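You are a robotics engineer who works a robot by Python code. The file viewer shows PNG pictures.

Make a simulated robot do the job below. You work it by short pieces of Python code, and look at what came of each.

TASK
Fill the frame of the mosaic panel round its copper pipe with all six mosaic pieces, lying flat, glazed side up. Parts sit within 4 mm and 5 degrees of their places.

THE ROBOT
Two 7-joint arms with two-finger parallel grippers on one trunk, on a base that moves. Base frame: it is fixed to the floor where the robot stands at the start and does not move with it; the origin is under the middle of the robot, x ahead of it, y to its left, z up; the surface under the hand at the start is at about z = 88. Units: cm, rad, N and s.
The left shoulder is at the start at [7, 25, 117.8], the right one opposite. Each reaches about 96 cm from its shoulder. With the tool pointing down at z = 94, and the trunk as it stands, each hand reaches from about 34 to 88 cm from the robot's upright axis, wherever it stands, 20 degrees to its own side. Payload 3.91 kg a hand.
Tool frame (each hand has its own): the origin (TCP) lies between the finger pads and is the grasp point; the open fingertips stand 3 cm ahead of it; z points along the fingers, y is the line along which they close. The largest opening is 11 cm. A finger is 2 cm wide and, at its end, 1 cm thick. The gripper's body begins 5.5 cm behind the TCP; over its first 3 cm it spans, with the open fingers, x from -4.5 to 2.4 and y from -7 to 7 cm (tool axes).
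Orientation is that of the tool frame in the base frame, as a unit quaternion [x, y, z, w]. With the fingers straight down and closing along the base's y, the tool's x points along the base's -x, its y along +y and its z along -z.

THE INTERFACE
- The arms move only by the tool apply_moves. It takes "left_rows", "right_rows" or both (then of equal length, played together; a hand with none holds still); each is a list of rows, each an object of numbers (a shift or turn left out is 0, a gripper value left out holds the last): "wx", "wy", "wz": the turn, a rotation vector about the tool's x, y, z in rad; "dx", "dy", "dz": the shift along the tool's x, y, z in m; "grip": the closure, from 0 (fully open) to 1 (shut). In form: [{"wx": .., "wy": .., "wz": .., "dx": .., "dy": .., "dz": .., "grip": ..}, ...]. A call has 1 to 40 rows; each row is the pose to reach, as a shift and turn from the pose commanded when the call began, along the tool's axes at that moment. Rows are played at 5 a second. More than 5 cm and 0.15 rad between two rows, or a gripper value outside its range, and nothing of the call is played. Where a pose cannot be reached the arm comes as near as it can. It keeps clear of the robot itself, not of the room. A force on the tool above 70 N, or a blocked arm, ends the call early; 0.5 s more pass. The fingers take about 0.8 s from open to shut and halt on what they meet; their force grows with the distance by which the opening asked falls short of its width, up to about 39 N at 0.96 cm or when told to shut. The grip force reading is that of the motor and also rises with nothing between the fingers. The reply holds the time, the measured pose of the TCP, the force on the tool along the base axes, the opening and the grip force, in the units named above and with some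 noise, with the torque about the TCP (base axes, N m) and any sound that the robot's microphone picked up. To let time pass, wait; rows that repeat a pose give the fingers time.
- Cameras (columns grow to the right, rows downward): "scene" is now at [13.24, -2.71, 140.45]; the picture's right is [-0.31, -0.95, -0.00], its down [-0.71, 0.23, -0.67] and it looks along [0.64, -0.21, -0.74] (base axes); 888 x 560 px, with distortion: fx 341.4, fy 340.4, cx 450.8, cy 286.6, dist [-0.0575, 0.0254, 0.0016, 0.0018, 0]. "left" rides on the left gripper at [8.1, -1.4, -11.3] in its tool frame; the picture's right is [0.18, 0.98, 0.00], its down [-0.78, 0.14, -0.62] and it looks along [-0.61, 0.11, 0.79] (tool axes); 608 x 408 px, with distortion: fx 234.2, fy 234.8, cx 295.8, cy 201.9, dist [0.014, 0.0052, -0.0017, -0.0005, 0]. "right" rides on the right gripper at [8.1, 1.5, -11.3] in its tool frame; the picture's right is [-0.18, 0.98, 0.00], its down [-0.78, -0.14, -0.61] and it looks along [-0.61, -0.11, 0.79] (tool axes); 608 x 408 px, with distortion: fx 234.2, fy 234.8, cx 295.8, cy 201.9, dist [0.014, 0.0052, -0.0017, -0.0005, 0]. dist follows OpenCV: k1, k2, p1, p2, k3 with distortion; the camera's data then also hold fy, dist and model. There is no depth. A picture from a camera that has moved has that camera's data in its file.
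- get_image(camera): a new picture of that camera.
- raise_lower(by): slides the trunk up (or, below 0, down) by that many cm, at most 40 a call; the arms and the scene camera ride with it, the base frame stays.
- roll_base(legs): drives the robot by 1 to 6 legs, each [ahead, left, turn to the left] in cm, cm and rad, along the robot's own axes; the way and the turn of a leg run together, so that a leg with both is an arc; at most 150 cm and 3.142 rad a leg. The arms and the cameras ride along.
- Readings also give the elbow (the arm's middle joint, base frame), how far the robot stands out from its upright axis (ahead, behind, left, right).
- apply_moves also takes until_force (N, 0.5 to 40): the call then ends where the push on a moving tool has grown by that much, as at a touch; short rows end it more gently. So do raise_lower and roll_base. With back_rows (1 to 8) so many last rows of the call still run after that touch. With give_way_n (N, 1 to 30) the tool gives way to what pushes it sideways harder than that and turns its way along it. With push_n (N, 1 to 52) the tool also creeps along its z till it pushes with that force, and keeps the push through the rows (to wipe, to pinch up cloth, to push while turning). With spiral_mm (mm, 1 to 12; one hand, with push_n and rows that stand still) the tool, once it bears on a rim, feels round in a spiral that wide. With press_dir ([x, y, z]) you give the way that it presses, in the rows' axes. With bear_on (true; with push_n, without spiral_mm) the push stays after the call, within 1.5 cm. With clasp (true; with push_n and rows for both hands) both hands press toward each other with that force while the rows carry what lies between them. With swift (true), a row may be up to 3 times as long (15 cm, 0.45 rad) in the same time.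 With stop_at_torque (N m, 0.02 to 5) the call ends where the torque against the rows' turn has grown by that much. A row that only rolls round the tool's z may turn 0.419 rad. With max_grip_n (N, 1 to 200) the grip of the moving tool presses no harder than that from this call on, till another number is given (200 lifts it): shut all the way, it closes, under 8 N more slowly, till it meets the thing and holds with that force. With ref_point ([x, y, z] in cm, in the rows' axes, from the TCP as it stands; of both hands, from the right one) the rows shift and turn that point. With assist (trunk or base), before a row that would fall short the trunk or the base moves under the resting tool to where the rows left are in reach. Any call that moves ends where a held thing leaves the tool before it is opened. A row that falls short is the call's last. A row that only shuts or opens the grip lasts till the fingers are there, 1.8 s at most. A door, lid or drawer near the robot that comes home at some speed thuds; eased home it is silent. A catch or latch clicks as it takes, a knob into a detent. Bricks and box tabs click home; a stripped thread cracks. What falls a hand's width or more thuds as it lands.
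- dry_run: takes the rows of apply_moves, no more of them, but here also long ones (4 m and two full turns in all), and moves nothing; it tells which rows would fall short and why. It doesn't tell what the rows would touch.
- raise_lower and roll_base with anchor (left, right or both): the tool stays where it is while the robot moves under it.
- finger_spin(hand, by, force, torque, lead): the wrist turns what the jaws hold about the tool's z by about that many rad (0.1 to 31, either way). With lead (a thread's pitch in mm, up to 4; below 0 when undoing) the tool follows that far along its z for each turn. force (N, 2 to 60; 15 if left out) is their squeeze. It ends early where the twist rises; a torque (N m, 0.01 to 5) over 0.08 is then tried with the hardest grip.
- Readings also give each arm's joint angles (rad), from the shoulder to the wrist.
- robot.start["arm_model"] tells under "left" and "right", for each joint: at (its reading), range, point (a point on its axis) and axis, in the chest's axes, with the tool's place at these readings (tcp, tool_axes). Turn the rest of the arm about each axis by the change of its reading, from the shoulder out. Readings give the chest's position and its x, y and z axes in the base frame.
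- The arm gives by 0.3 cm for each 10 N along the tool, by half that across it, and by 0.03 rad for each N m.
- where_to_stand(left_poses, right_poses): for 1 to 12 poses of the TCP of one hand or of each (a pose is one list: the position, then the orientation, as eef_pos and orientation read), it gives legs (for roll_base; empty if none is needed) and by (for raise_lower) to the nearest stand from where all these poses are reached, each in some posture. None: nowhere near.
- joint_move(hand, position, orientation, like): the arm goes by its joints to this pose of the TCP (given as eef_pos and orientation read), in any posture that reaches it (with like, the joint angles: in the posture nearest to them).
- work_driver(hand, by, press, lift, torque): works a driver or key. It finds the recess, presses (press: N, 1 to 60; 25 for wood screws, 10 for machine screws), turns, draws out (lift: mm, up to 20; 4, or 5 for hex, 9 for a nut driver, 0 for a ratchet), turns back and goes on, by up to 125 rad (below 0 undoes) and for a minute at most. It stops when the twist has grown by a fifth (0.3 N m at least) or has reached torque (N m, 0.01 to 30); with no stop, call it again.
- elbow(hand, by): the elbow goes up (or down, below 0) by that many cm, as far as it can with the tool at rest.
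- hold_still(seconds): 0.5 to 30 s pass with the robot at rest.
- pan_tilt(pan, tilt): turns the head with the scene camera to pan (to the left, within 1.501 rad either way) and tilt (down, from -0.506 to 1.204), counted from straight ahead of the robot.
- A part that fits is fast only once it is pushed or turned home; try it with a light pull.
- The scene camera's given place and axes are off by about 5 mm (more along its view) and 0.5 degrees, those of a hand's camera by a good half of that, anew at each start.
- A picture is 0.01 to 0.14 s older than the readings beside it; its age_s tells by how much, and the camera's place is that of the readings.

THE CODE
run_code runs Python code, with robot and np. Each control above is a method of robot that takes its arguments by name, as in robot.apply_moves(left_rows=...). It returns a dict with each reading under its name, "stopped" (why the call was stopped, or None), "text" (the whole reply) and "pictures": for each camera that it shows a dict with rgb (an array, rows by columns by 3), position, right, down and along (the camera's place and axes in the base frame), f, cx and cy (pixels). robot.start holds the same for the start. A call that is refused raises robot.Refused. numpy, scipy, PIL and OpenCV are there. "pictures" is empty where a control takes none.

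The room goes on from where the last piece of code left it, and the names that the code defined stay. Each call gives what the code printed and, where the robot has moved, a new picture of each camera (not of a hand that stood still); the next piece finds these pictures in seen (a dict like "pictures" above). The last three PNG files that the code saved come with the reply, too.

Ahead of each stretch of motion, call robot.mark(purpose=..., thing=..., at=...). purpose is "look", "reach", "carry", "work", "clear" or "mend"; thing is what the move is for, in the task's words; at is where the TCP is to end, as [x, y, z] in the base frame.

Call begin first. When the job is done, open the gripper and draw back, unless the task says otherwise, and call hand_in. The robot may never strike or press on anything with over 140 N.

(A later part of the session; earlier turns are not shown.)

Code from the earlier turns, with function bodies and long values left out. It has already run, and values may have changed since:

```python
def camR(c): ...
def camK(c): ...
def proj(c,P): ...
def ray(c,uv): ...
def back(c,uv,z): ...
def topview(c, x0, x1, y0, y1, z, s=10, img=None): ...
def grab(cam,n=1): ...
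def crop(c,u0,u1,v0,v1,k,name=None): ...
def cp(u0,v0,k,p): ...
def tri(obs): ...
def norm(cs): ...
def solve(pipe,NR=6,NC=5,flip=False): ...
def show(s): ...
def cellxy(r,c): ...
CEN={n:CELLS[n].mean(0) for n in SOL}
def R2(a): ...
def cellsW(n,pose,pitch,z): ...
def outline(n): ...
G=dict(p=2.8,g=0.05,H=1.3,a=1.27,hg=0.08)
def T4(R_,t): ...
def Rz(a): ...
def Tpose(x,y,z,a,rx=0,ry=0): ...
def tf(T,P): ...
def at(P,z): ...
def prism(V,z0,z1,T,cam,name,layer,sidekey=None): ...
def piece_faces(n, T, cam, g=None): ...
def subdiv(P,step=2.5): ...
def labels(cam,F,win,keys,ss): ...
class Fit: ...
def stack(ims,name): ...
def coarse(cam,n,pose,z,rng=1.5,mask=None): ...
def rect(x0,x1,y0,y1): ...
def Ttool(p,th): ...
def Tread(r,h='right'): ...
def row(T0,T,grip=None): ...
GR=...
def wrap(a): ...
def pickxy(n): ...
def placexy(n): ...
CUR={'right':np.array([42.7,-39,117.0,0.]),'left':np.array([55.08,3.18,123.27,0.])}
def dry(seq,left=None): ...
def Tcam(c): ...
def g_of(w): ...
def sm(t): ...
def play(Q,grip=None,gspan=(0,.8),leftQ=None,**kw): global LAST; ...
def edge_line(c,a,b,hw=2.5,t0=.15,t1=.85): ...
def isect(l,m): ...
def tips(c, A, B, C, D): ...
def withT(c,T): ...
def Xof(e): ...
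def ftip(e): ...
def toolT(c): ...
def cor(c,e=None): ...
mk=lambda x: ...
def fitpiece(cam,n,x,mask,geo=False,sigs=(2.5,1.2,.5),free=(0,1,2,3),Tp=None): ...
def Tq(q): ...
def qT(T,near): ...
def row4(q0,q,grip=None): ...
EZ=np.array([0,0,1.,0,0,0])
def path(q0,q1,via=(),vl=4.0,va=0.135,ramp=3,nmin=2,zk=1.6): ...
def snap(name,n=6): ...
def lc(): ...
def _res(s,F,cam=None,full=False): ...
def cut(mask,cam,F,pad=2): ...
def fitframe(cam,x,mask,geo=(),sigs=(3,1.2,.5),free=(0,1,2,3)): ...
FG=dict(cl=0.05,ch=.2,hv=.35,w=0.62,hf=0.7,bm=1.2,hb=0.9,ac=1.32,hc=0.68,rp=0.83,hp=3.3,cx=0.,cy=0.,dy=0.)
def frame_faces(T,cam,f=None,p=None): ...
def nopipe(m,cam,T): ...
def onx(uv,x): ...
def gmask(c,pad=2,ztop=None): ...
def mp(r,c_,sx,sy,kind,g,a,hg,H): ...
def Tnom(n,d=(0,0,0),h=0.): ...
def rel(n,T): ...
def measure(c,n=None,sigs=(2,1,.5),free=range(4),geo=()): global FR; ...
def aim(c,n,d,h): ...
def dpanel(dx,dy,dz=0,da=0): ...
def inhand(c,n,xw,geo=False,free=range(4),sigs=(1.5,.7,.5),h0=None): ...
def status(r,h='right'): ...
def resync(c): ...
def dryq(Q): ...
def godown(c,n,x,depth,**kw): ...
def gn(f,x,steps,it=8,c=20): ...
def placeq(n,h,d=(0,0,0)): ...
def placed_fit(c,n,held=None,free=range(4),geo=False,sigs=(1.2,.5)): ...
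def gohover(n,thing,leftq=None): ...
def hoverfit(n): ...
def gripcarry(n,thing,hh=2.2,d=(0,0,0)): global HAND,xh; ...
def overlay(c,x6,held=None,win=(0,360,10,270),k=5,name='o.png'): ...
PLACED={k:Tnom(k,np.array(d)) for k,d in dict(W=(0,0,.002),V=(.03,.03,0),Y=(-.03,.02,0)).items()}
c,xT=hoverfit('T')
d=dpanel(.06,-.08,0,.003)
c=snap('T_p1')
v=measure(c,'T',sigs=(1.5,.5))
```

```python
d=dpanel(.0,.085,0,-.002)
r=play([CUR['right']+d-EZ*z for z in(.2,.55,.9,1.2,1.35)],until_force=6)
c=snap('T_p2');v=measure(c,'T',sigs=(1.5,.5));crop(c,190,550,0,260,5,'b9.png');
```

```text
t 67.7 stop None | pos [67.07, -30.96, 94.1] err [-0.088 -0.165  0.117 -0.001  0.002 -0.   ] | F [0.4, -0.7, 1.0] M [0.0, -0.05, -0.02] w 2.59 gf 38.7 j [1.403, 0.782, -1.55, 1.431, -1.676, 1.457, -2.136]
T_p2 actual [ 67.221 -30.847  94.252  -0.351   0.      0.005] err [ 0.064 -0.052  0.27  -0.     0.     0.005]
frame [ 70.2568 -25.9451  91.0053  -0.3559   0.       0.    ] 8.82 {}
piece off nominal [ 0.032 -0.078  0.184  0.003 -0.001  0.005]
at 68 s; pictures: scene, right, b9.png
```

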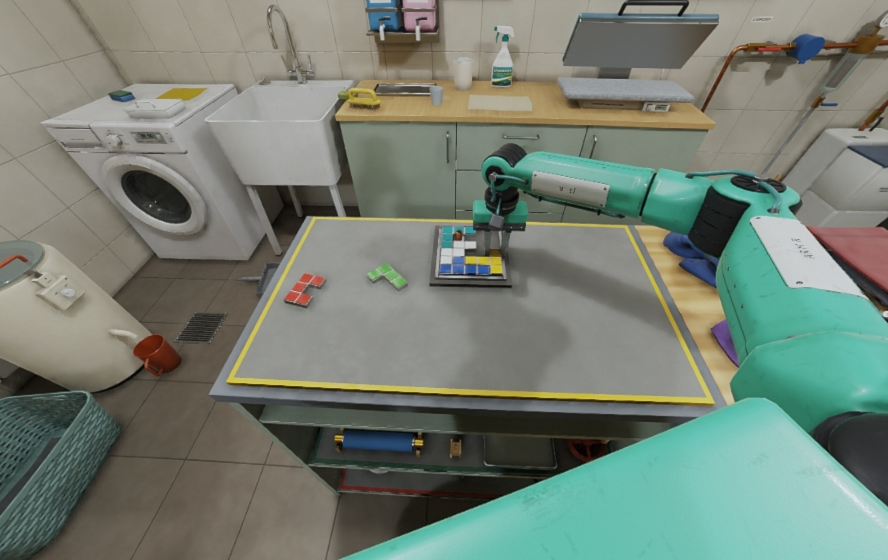

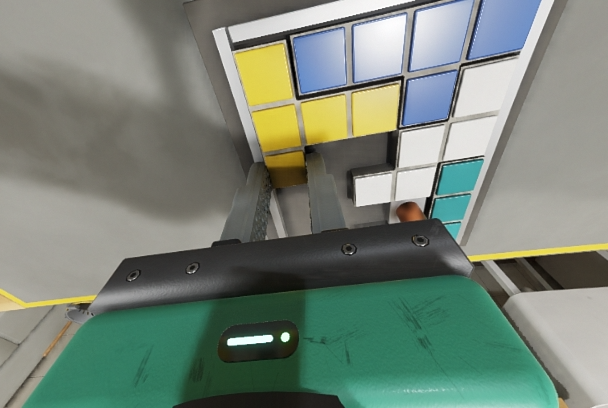

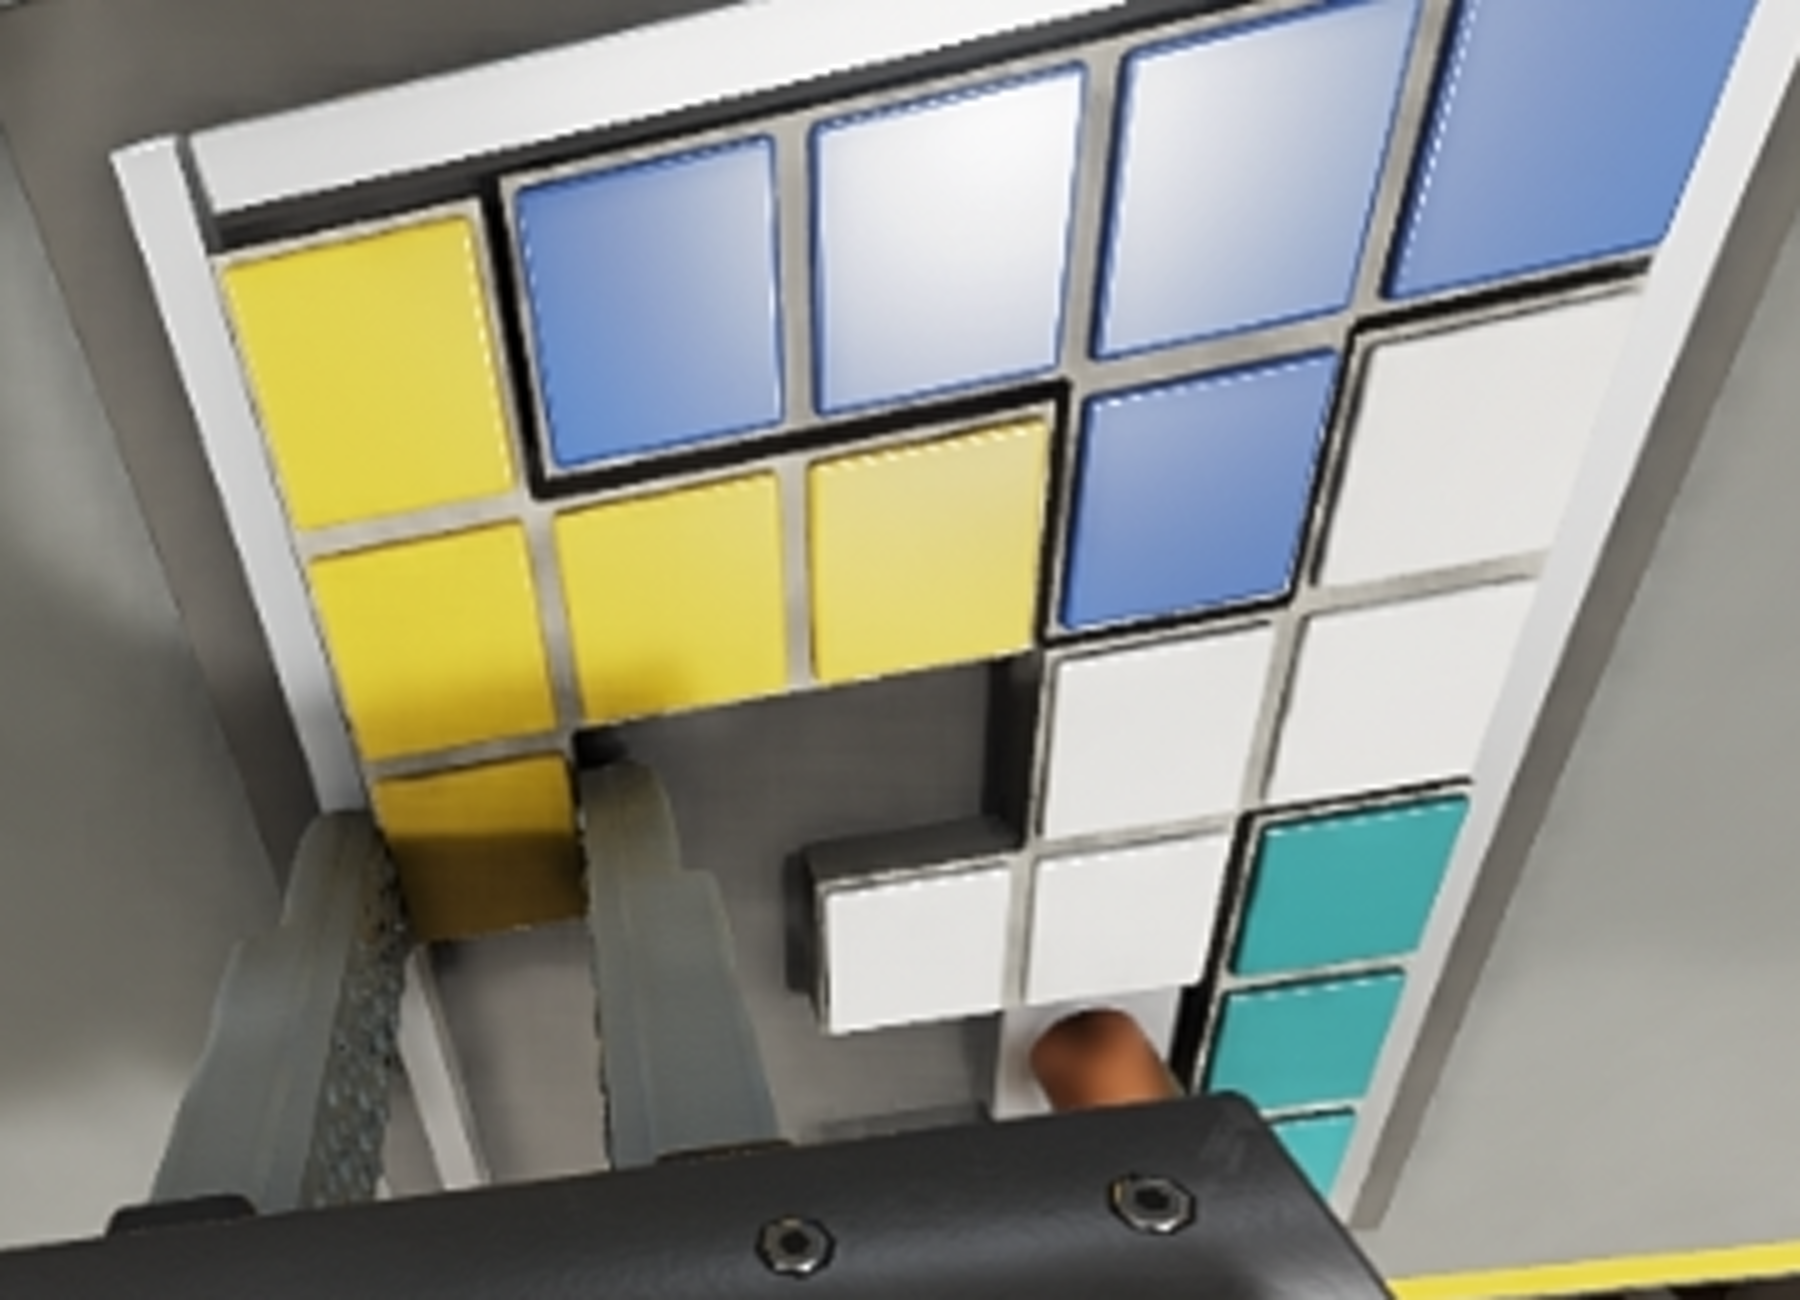

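```python
r=play([CUR['right']+dpanel(-.11,0,.03)])
c=snap('T_p3');v=measure(c,'T',sigs=(1.,.5))
robot.mark(purpose='clear',thing='yellow mosaic piece',at=[float(v) for v in (CUR['right']+EZ*5)[:3]])
r=play([CUR['right']],g_of(3.6),gspan=(0,1))
c=snap('T_p4');PLACED['T']=Tnom('T',np.array([-.04,-.06,0]));v=measure(c,sigs=(1.,.5));x,v1=placed_fit(c,'T');overlay(c,c['FR'],win=(170,608,0,260),k=4)
```

```text
t 68.1 stop None | pos [66.95, -30.77, 94.11] err [-0.105 -0.013  0.097 -0.001 -0.    -0.002] | F [1.1, -0.6, -1.0] M [-0.02, -0.01, -0.01] w 2.59 gf 39.1 j [1.403, 0.782, -1.55, 1.436, -1.677, 1.456, -2.131]
T_p3 actual [ 66.968 -30.764  94.092  -0.352  -0.      0.001] err [-0.087 -0.007  0.079 -0.001 -0.     0.001]
frame [ 70.077  -25.9435  90.8548  -0.3566   0.       0.    ] 8.83 {}
piece off nominal [-0.051 -0.024  0.163  0.003 -0.001  0.001]
t 68.7 stop None | pos [66.92, -30.8, 94.11] err [-0.135 -0.043  0.097 -0.001  0.     0.   ] | F [0.8, -0.2, -0.7] M [0.01, 0.0, -0.03] w 3.59 gf 0.1 j [1.403, 0.782, -1.55, 1.436, -1.677, 1.457, -2.133]
T_p4 actual [ 66.938 -30.792  94.094  -0.352  -0.      0.002] err [-0.117 -0.035  0.082 -0.001 -0.     0.002]
frame [ 70.0772 -25.9421  90.851   -0.3569   0.       0.    ] 9.01 {}
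T placed off nominal [-0.083 -0.014  0.135  0.003  0.    -0.   ]  14.0
at 69 s; pictures: scene, right, o.png
```

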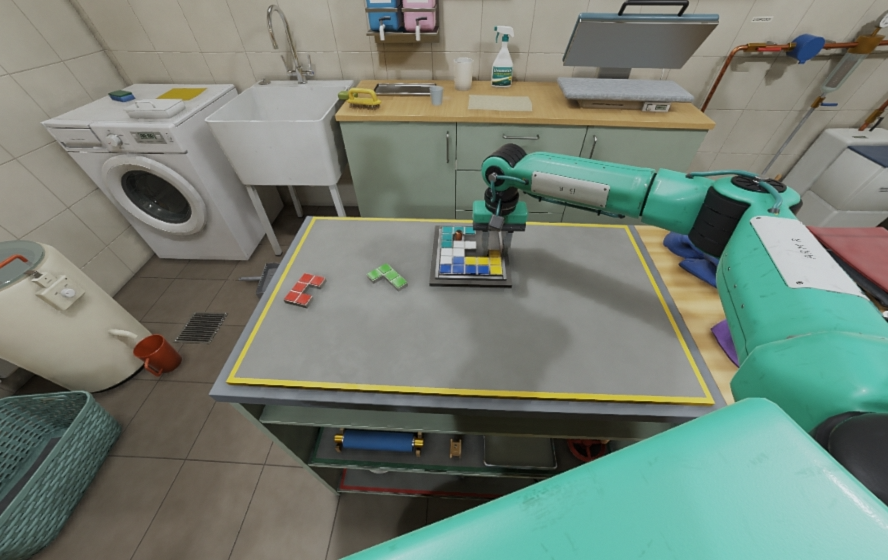

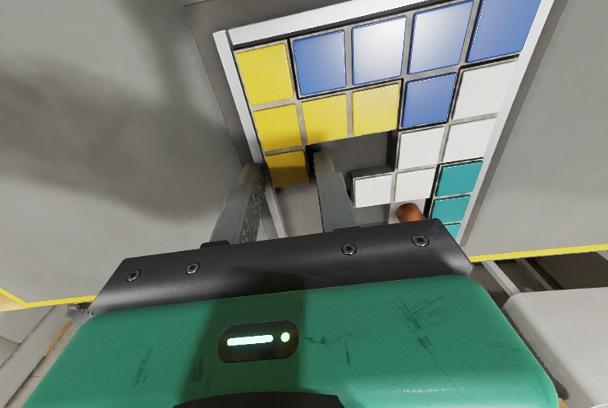

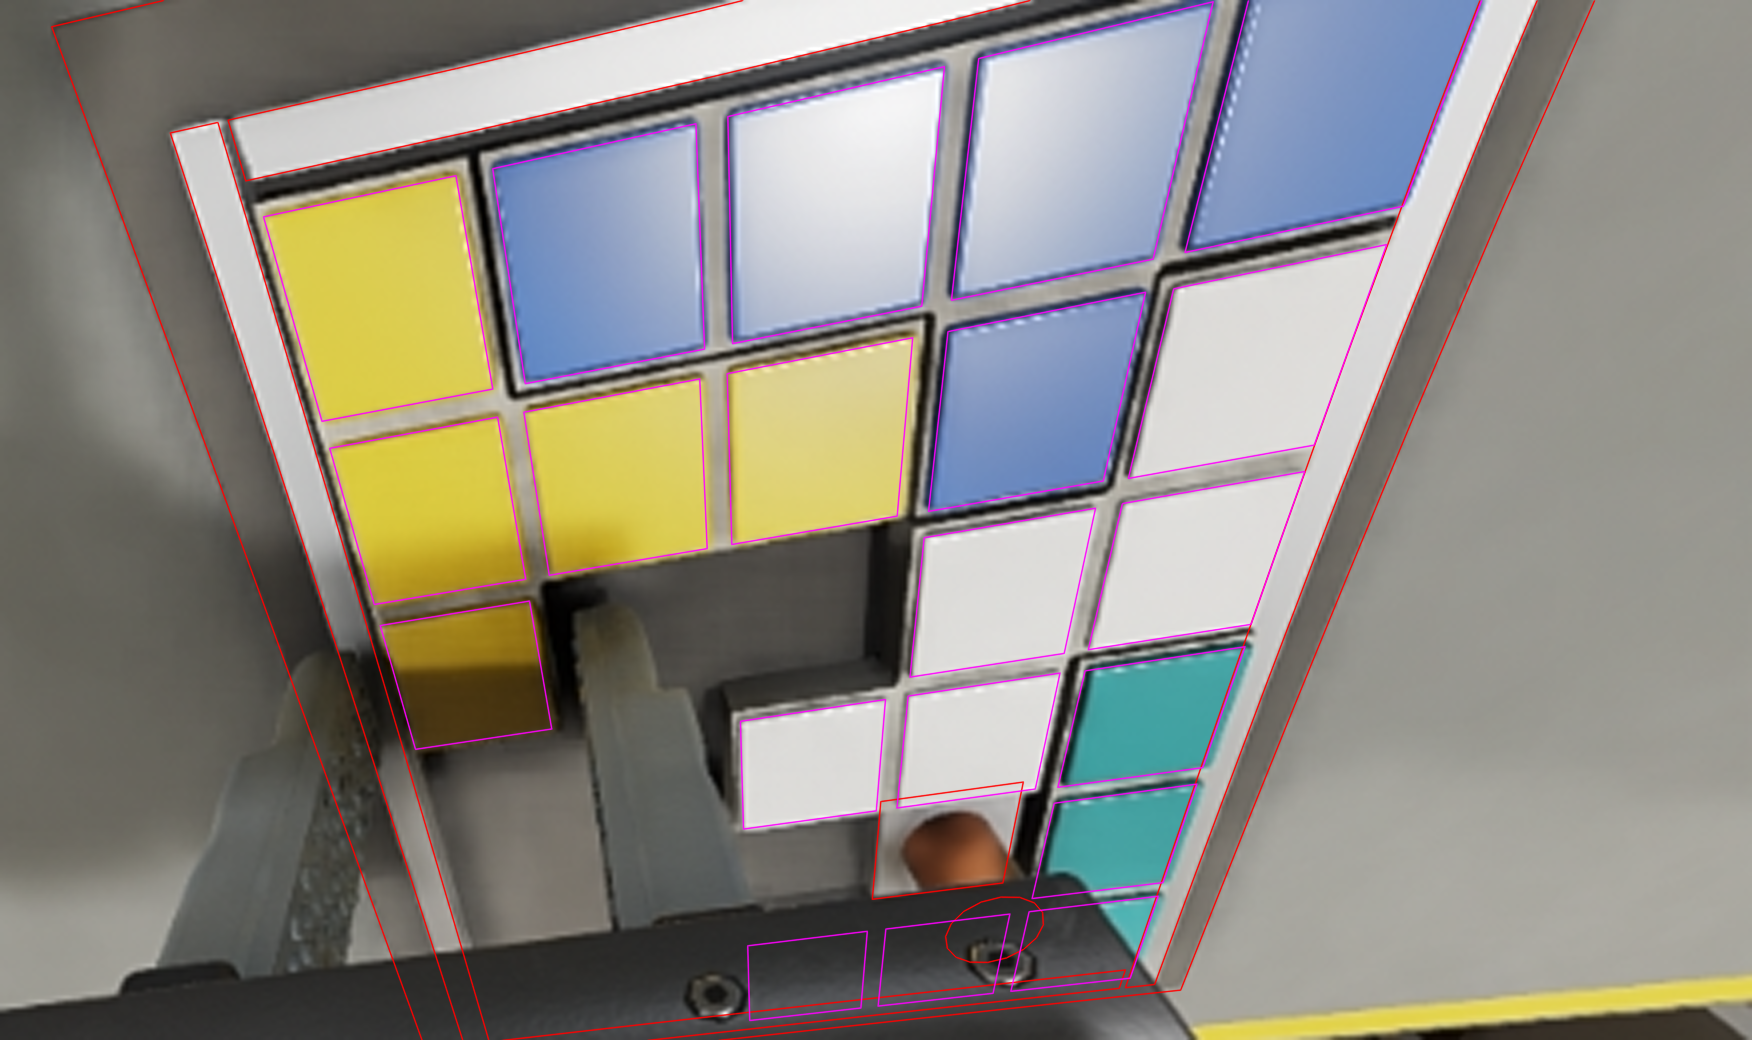

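```python
PLACED['T']=Tnom('T',np.array([-.05,-.02,.002]))
GR['L']=((1.1,4),0,1)
gohover('L','green mosaic piece');c,xL=hoverfit('L')
```

```text
[68.27 -6.93 96.    0.4   0.    0.  ]
12 every row is in reach
t 71.7 stop None | pos [68.34, -6.91, 96.07] err [ 0.067  0.018  0.07  -0.002  0.003  0.005] | F [-0.3, 0.3, -0.4] M [0.02, -0.01, 0.03] w 4.7 gf 0.0 j [1.44, 0.333, -1.553, 1.29, -1.679, 1.508, -2.583]
L_h actual [68.279 -6.848 96.145  0.399  0.005  0.005] err [ 0.006  0.08   0.145 -0.004  0.005  0.005]
[68.813 -5.52  90.366  0.398  0.     0.     0.07   1.22   1.215  0.19 ] 11.214983170010544
at 72 s; pictures: scene, right, a3.png
```

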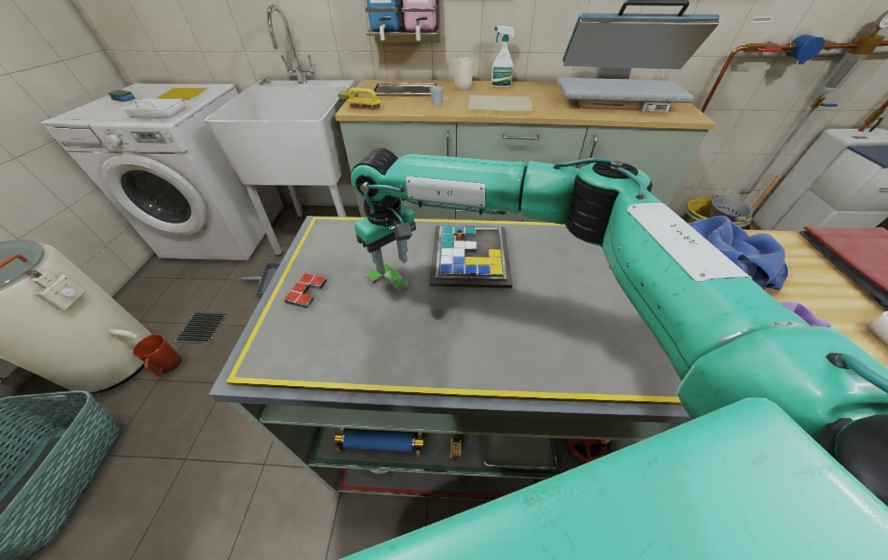

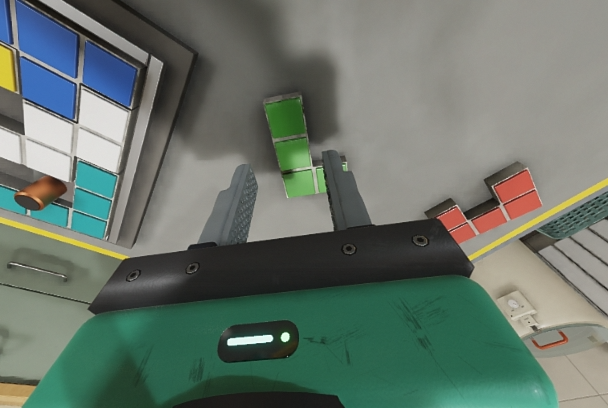

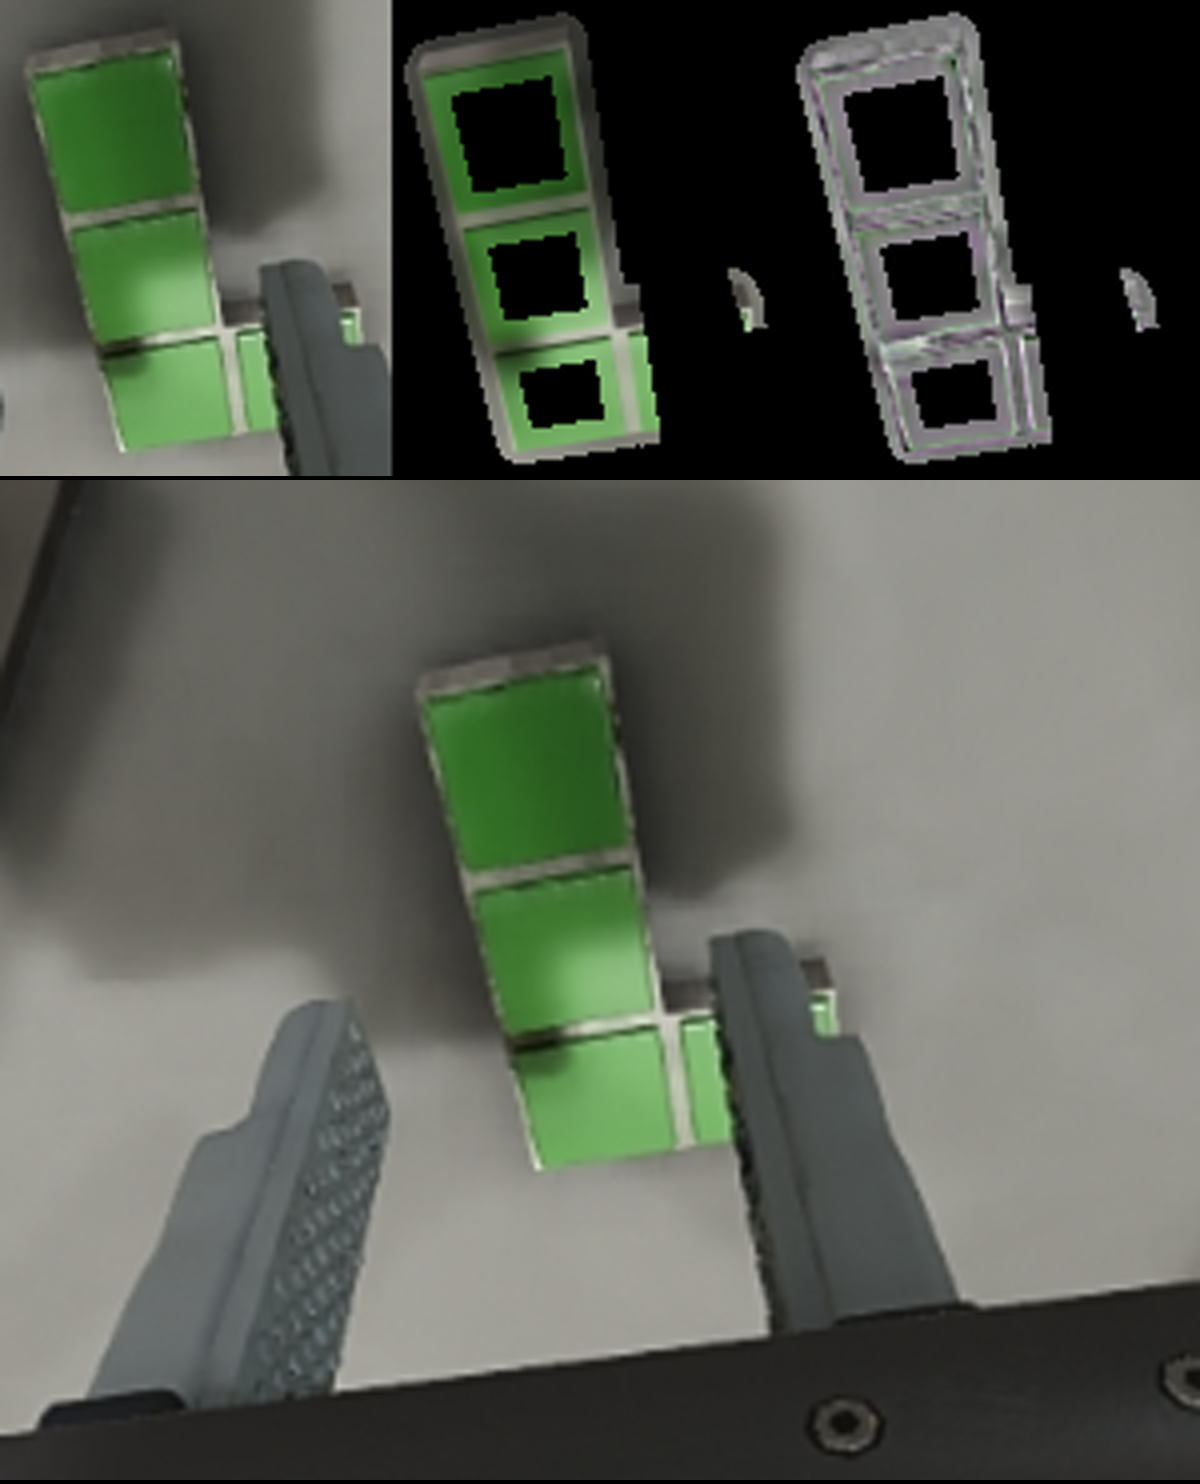

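```python
godown(c,'L',xL,.43)
c=snap('L_g0');xh,v=inhand(c,'L',xL)
gp=tf(Tpose(*xh[:6]),[*((cellxy(*GR['L'][0])-CEN['L'])*G['p']),0]);assert abs(gp[0])<.35 and abs(gp[1])<.35 and -2.75<gp[2]<-2.3
FR=np.array([70.15,-25.95,90.85,-.355])
c=gripcarry('L','green mosaic piece',d=(.04,0,0));overlay(c,c['FR'],'L',win=(170,608,0,260),k=4)
```

```text
delta [-0.098  0.303 -3.209 -0.005 -0.002 -0.003]
t 73.1 stop None | pos [68.29, -6.74, 92.91] err [ 0.115 -0.115  0.119 -0.002  0.005  0.001] | F [0.1, 0.3, -1.0] M [-0.01, -0.01, -0.01] w 4.7 gf 0.1 j [1.401, 0.325, -1.574, 1.276, -1.712, 1.463, -2.581]
L_g0 actual [68.18  -6.637 92.821  0.399 -0.    -0.003] err [ 0.006 -0.012  0.03   0.001  0.002 -0.   ]
in hand [ 1.043  0.816 -2.511 -0.004  0.     0.     0.07   1.22   1.215  0.19 ] 13.7 grasp pt [ 0.06   0.12  -2.511]
t 73.9 stop None | pos [68.27, -6.7, 92.91] err [ 0.095 -0.075  0.119 -0.002  0.003  0.001] | F [0.9, -0.6, -0.1] M [0.02, -0.06, 0.0] w 2.59 gf 38.8 j [1.401, 0.323, -1.576, 1.274, -1.712, 1.464, -2.58]
L_g1 actual [68.078 -6.657 93.043  0.399  0.    -0.002] err [-0.096 -0.032  0.252  0.001  0.002  0.001]
in hand [ 1.105  0.727 -2.583 -0.007  0.     0.     0.07   1.22   1.215  0.19 ] 10.7 grasp pt [ 0.12   0.034 -2.583]
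[ 71.79 -32.57  96.16  -0.35   0.     0.  ]
13 every row is in reach
t 77.0 stop None | pos [71.8, -32.57, 96.12] err [ 0.008 -0.002 -0.043  0.004  0.002 -0.   ] | F [0.6, -0.8, -0.8] M [0.01, 0.0, 0.0] w 2.59 gf 38.7 j [1.438, 0.707, -1.536, 1.23, -1.649, 1.485, -2.272]
L_p0 actual [ 71.946 -32.641  96.22   -0.344   0.001   0.001] err [ 0.154 -0.073  0.057  0.004  0.001  0.001]
in hand [ 1.053  0.696 -2.49   0.004  0.     0.     0.07   1.22   1.215  0.19 ] 16.3 grasp pt [ 0.076 -0.008 -2.49 ]
frame [ 70.2655 -25.9138  90.9168  -0.3534   0.       0.    ] 7.87 {}
piece off nominal [ 0.075 -0.107  2.236  0.008  0.001  0.001]
at 77 s; pictures: scene, right, b9.png, o.png
```

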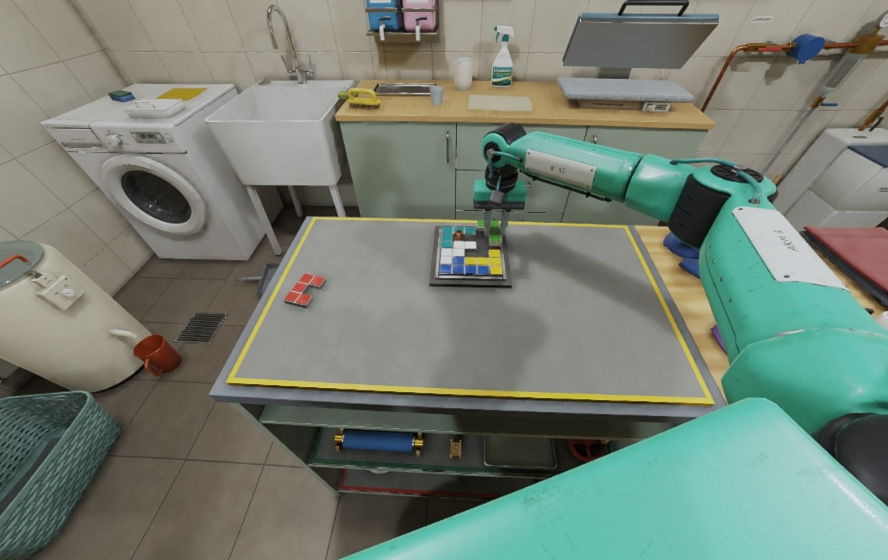

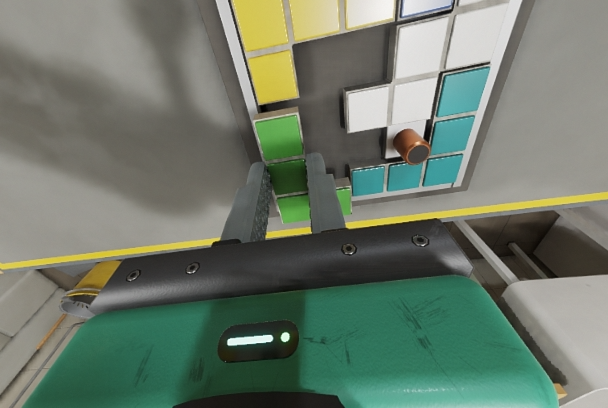

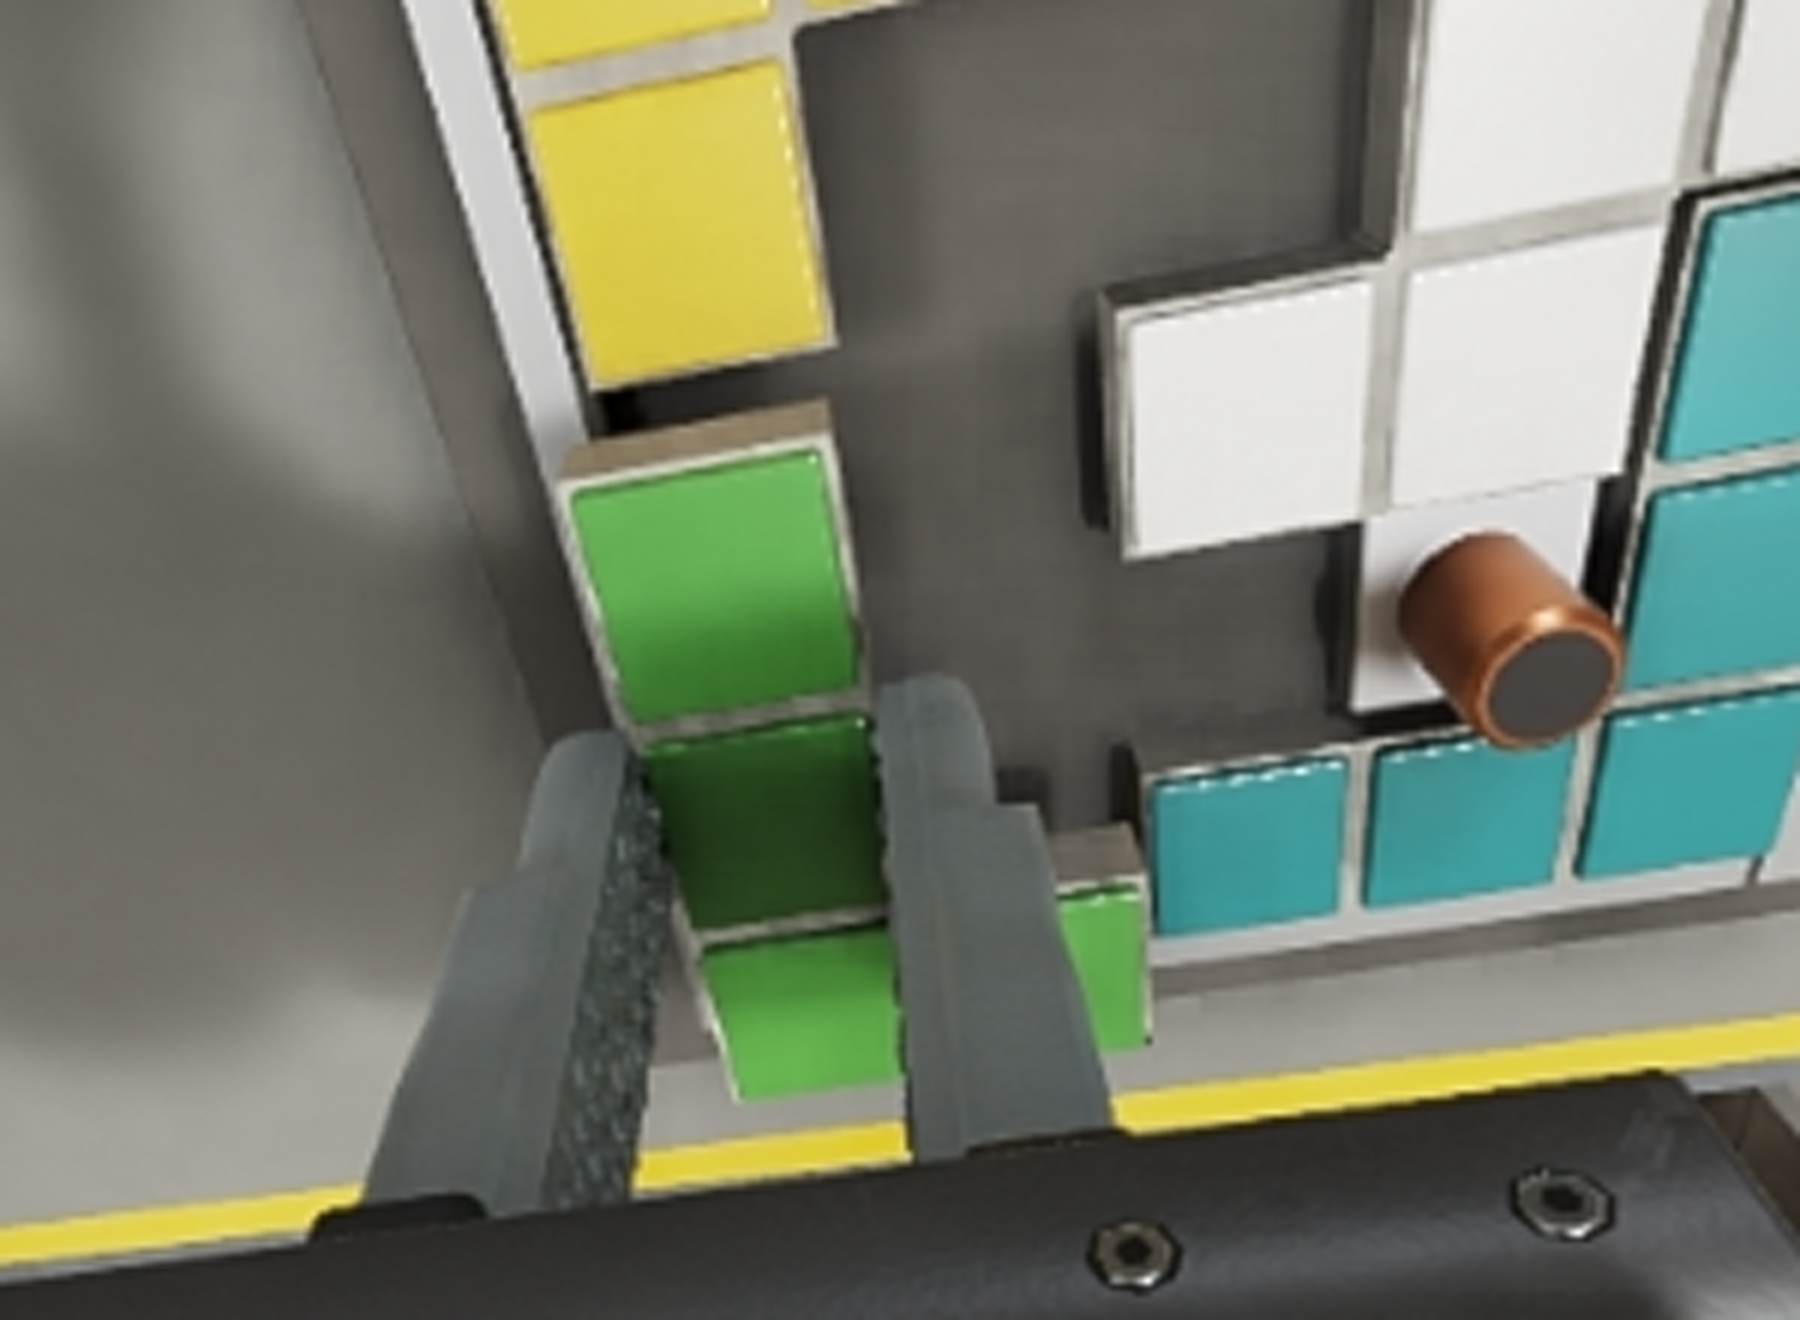

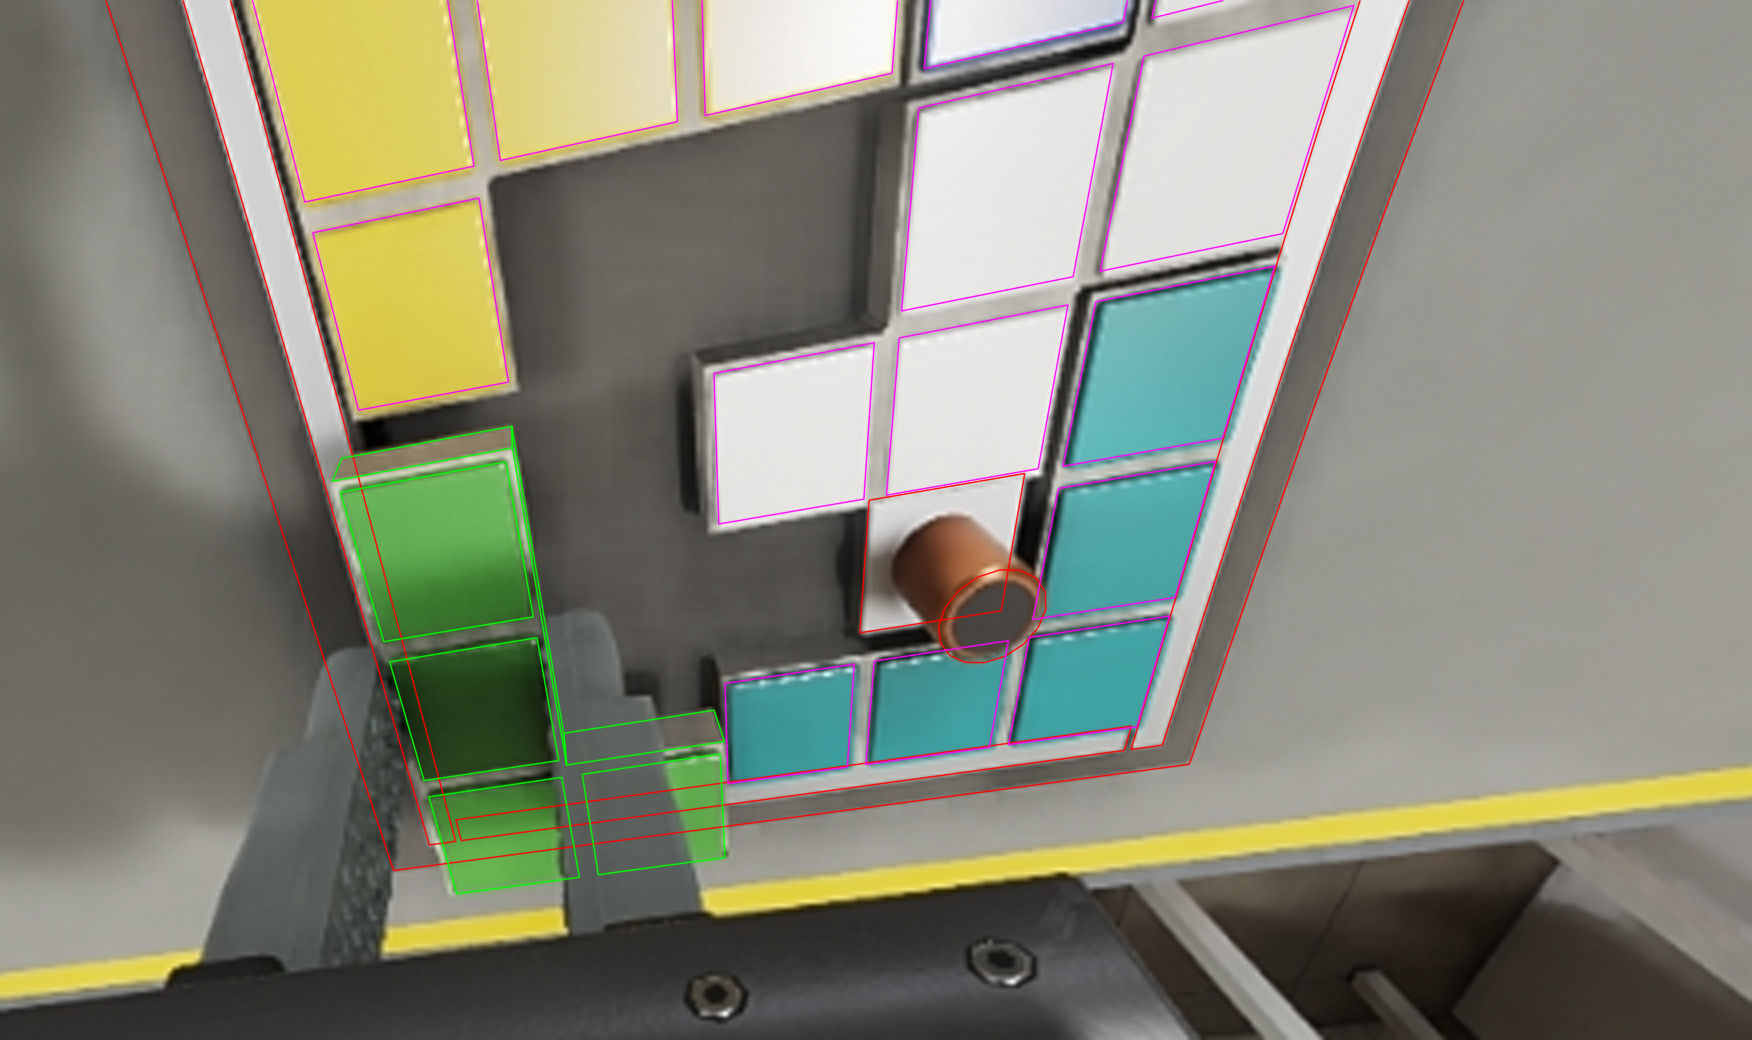

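```python
d=dpanel(-.04,.08,0,-.006)
r=play([CUR['right']+d-EZ*z for z in(.25,.7,1.1,1.35)],until_force=5)
c=snap('L_p1');v=measure(c,'L',sigs=(1.5,.5));overlay(c,c['FR'],'L',win=(170,608,0,260),k=4)
```

```text
t 78.1 stop None | pos [71.8, -32.61, 94.82] err [ 0.018 -0.131  0.007 -0.     0.     0.   ] | F [-0.1, 0.5, -1.4] M [0.01, 0.02, -0.02] w 2.59 gf 38.7 j [1.421, 0.703, -1.539, 1.223, -1.656, 1.466, -2.264]
L_p1 actual [ 71.814 -32.466  94.777  -0.355   0.001   0.001] err [ 0.032  0.013 -0.036 -0.001  0.001  0.001]
frame [ 70.1962 -25.8332  90.7748  -0.3566   0.       0.    ] 8.4 {}
piece off nominal [ 0.006 -0.038  0.934 -0.     0.     0.001]
at 78 s; pictures: scene, right, o.png
```

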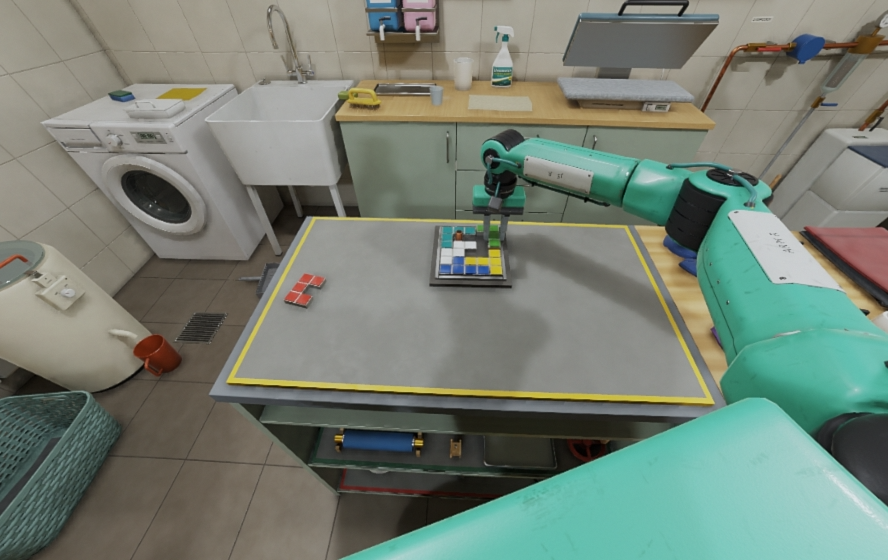

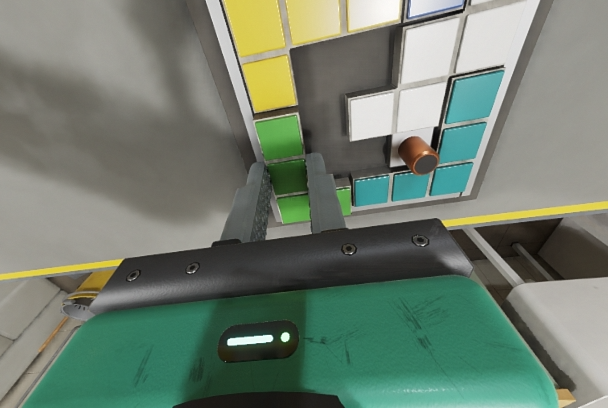

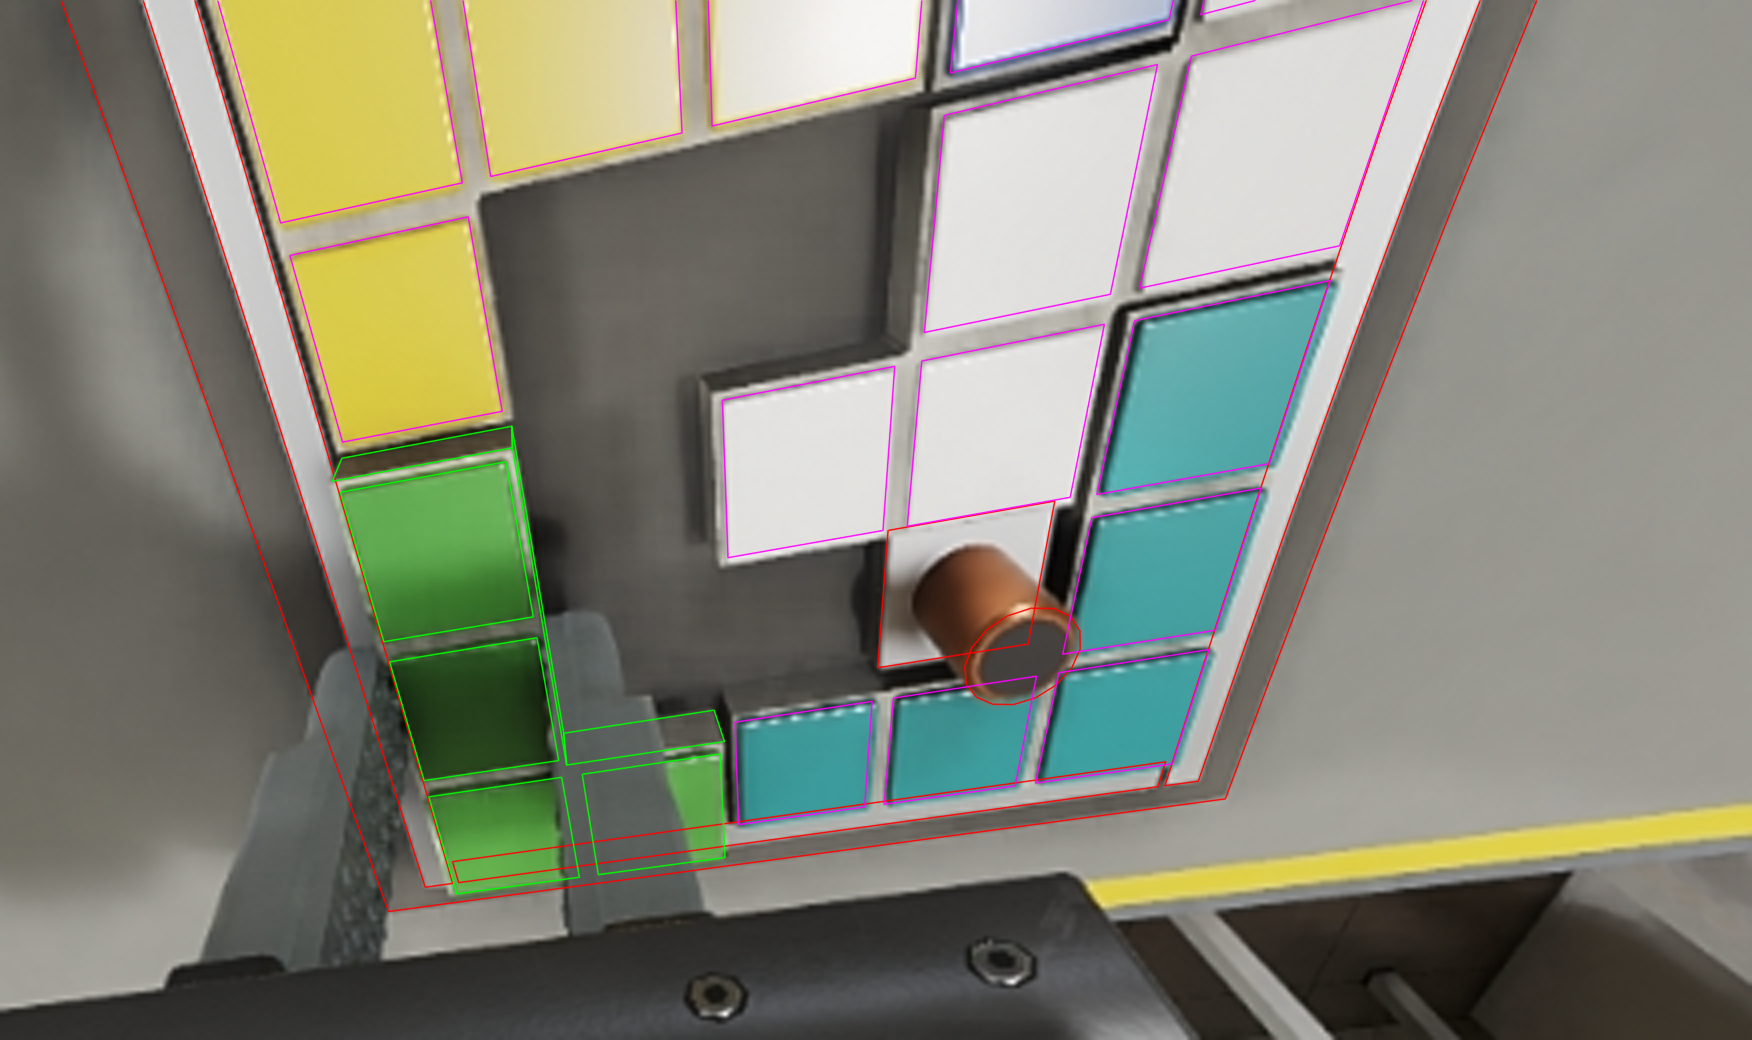

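```python
d=dpanel(.02,-.01,0,0)
r=play([CUR['right']+d-EZ*z for z in(.25,.55,.75,.85)],until_force=6)
c=snap('L_p2');v=measure(c,'L',sigs=(1.5,.5));crop(c,190,550,0,260,5,'b9.png');
```

```text
t 79.2 stop None | pos [71.72, -32.56, 94.17] err [-0.078 -0.064  0.207 -0.    -0.002  0.002] | F [0.3, -0.6, 0.9] M [-0.07, 0.02, 0.0] w 2.59 gf 38.9 j [1.41, 0.698, -1.543, 1.218, -1.663, 1.456, -2.264]
L_p2 actual [ 71.886 -32.534  94.044  -0.354  -0.001  -0.   ] err [ 0.088 -0.039  0.081 -0.    -0.001 -0.   ]
frame [ 70.2881 -25.9329  90.7928  -0.3549   0.       0.    ] 7.1 {}
piece off nominal [-0.028 -0.024  0.185 -0.001 -0.    -0.001]
at 79 s; pictures: scene, right, b9.png
```

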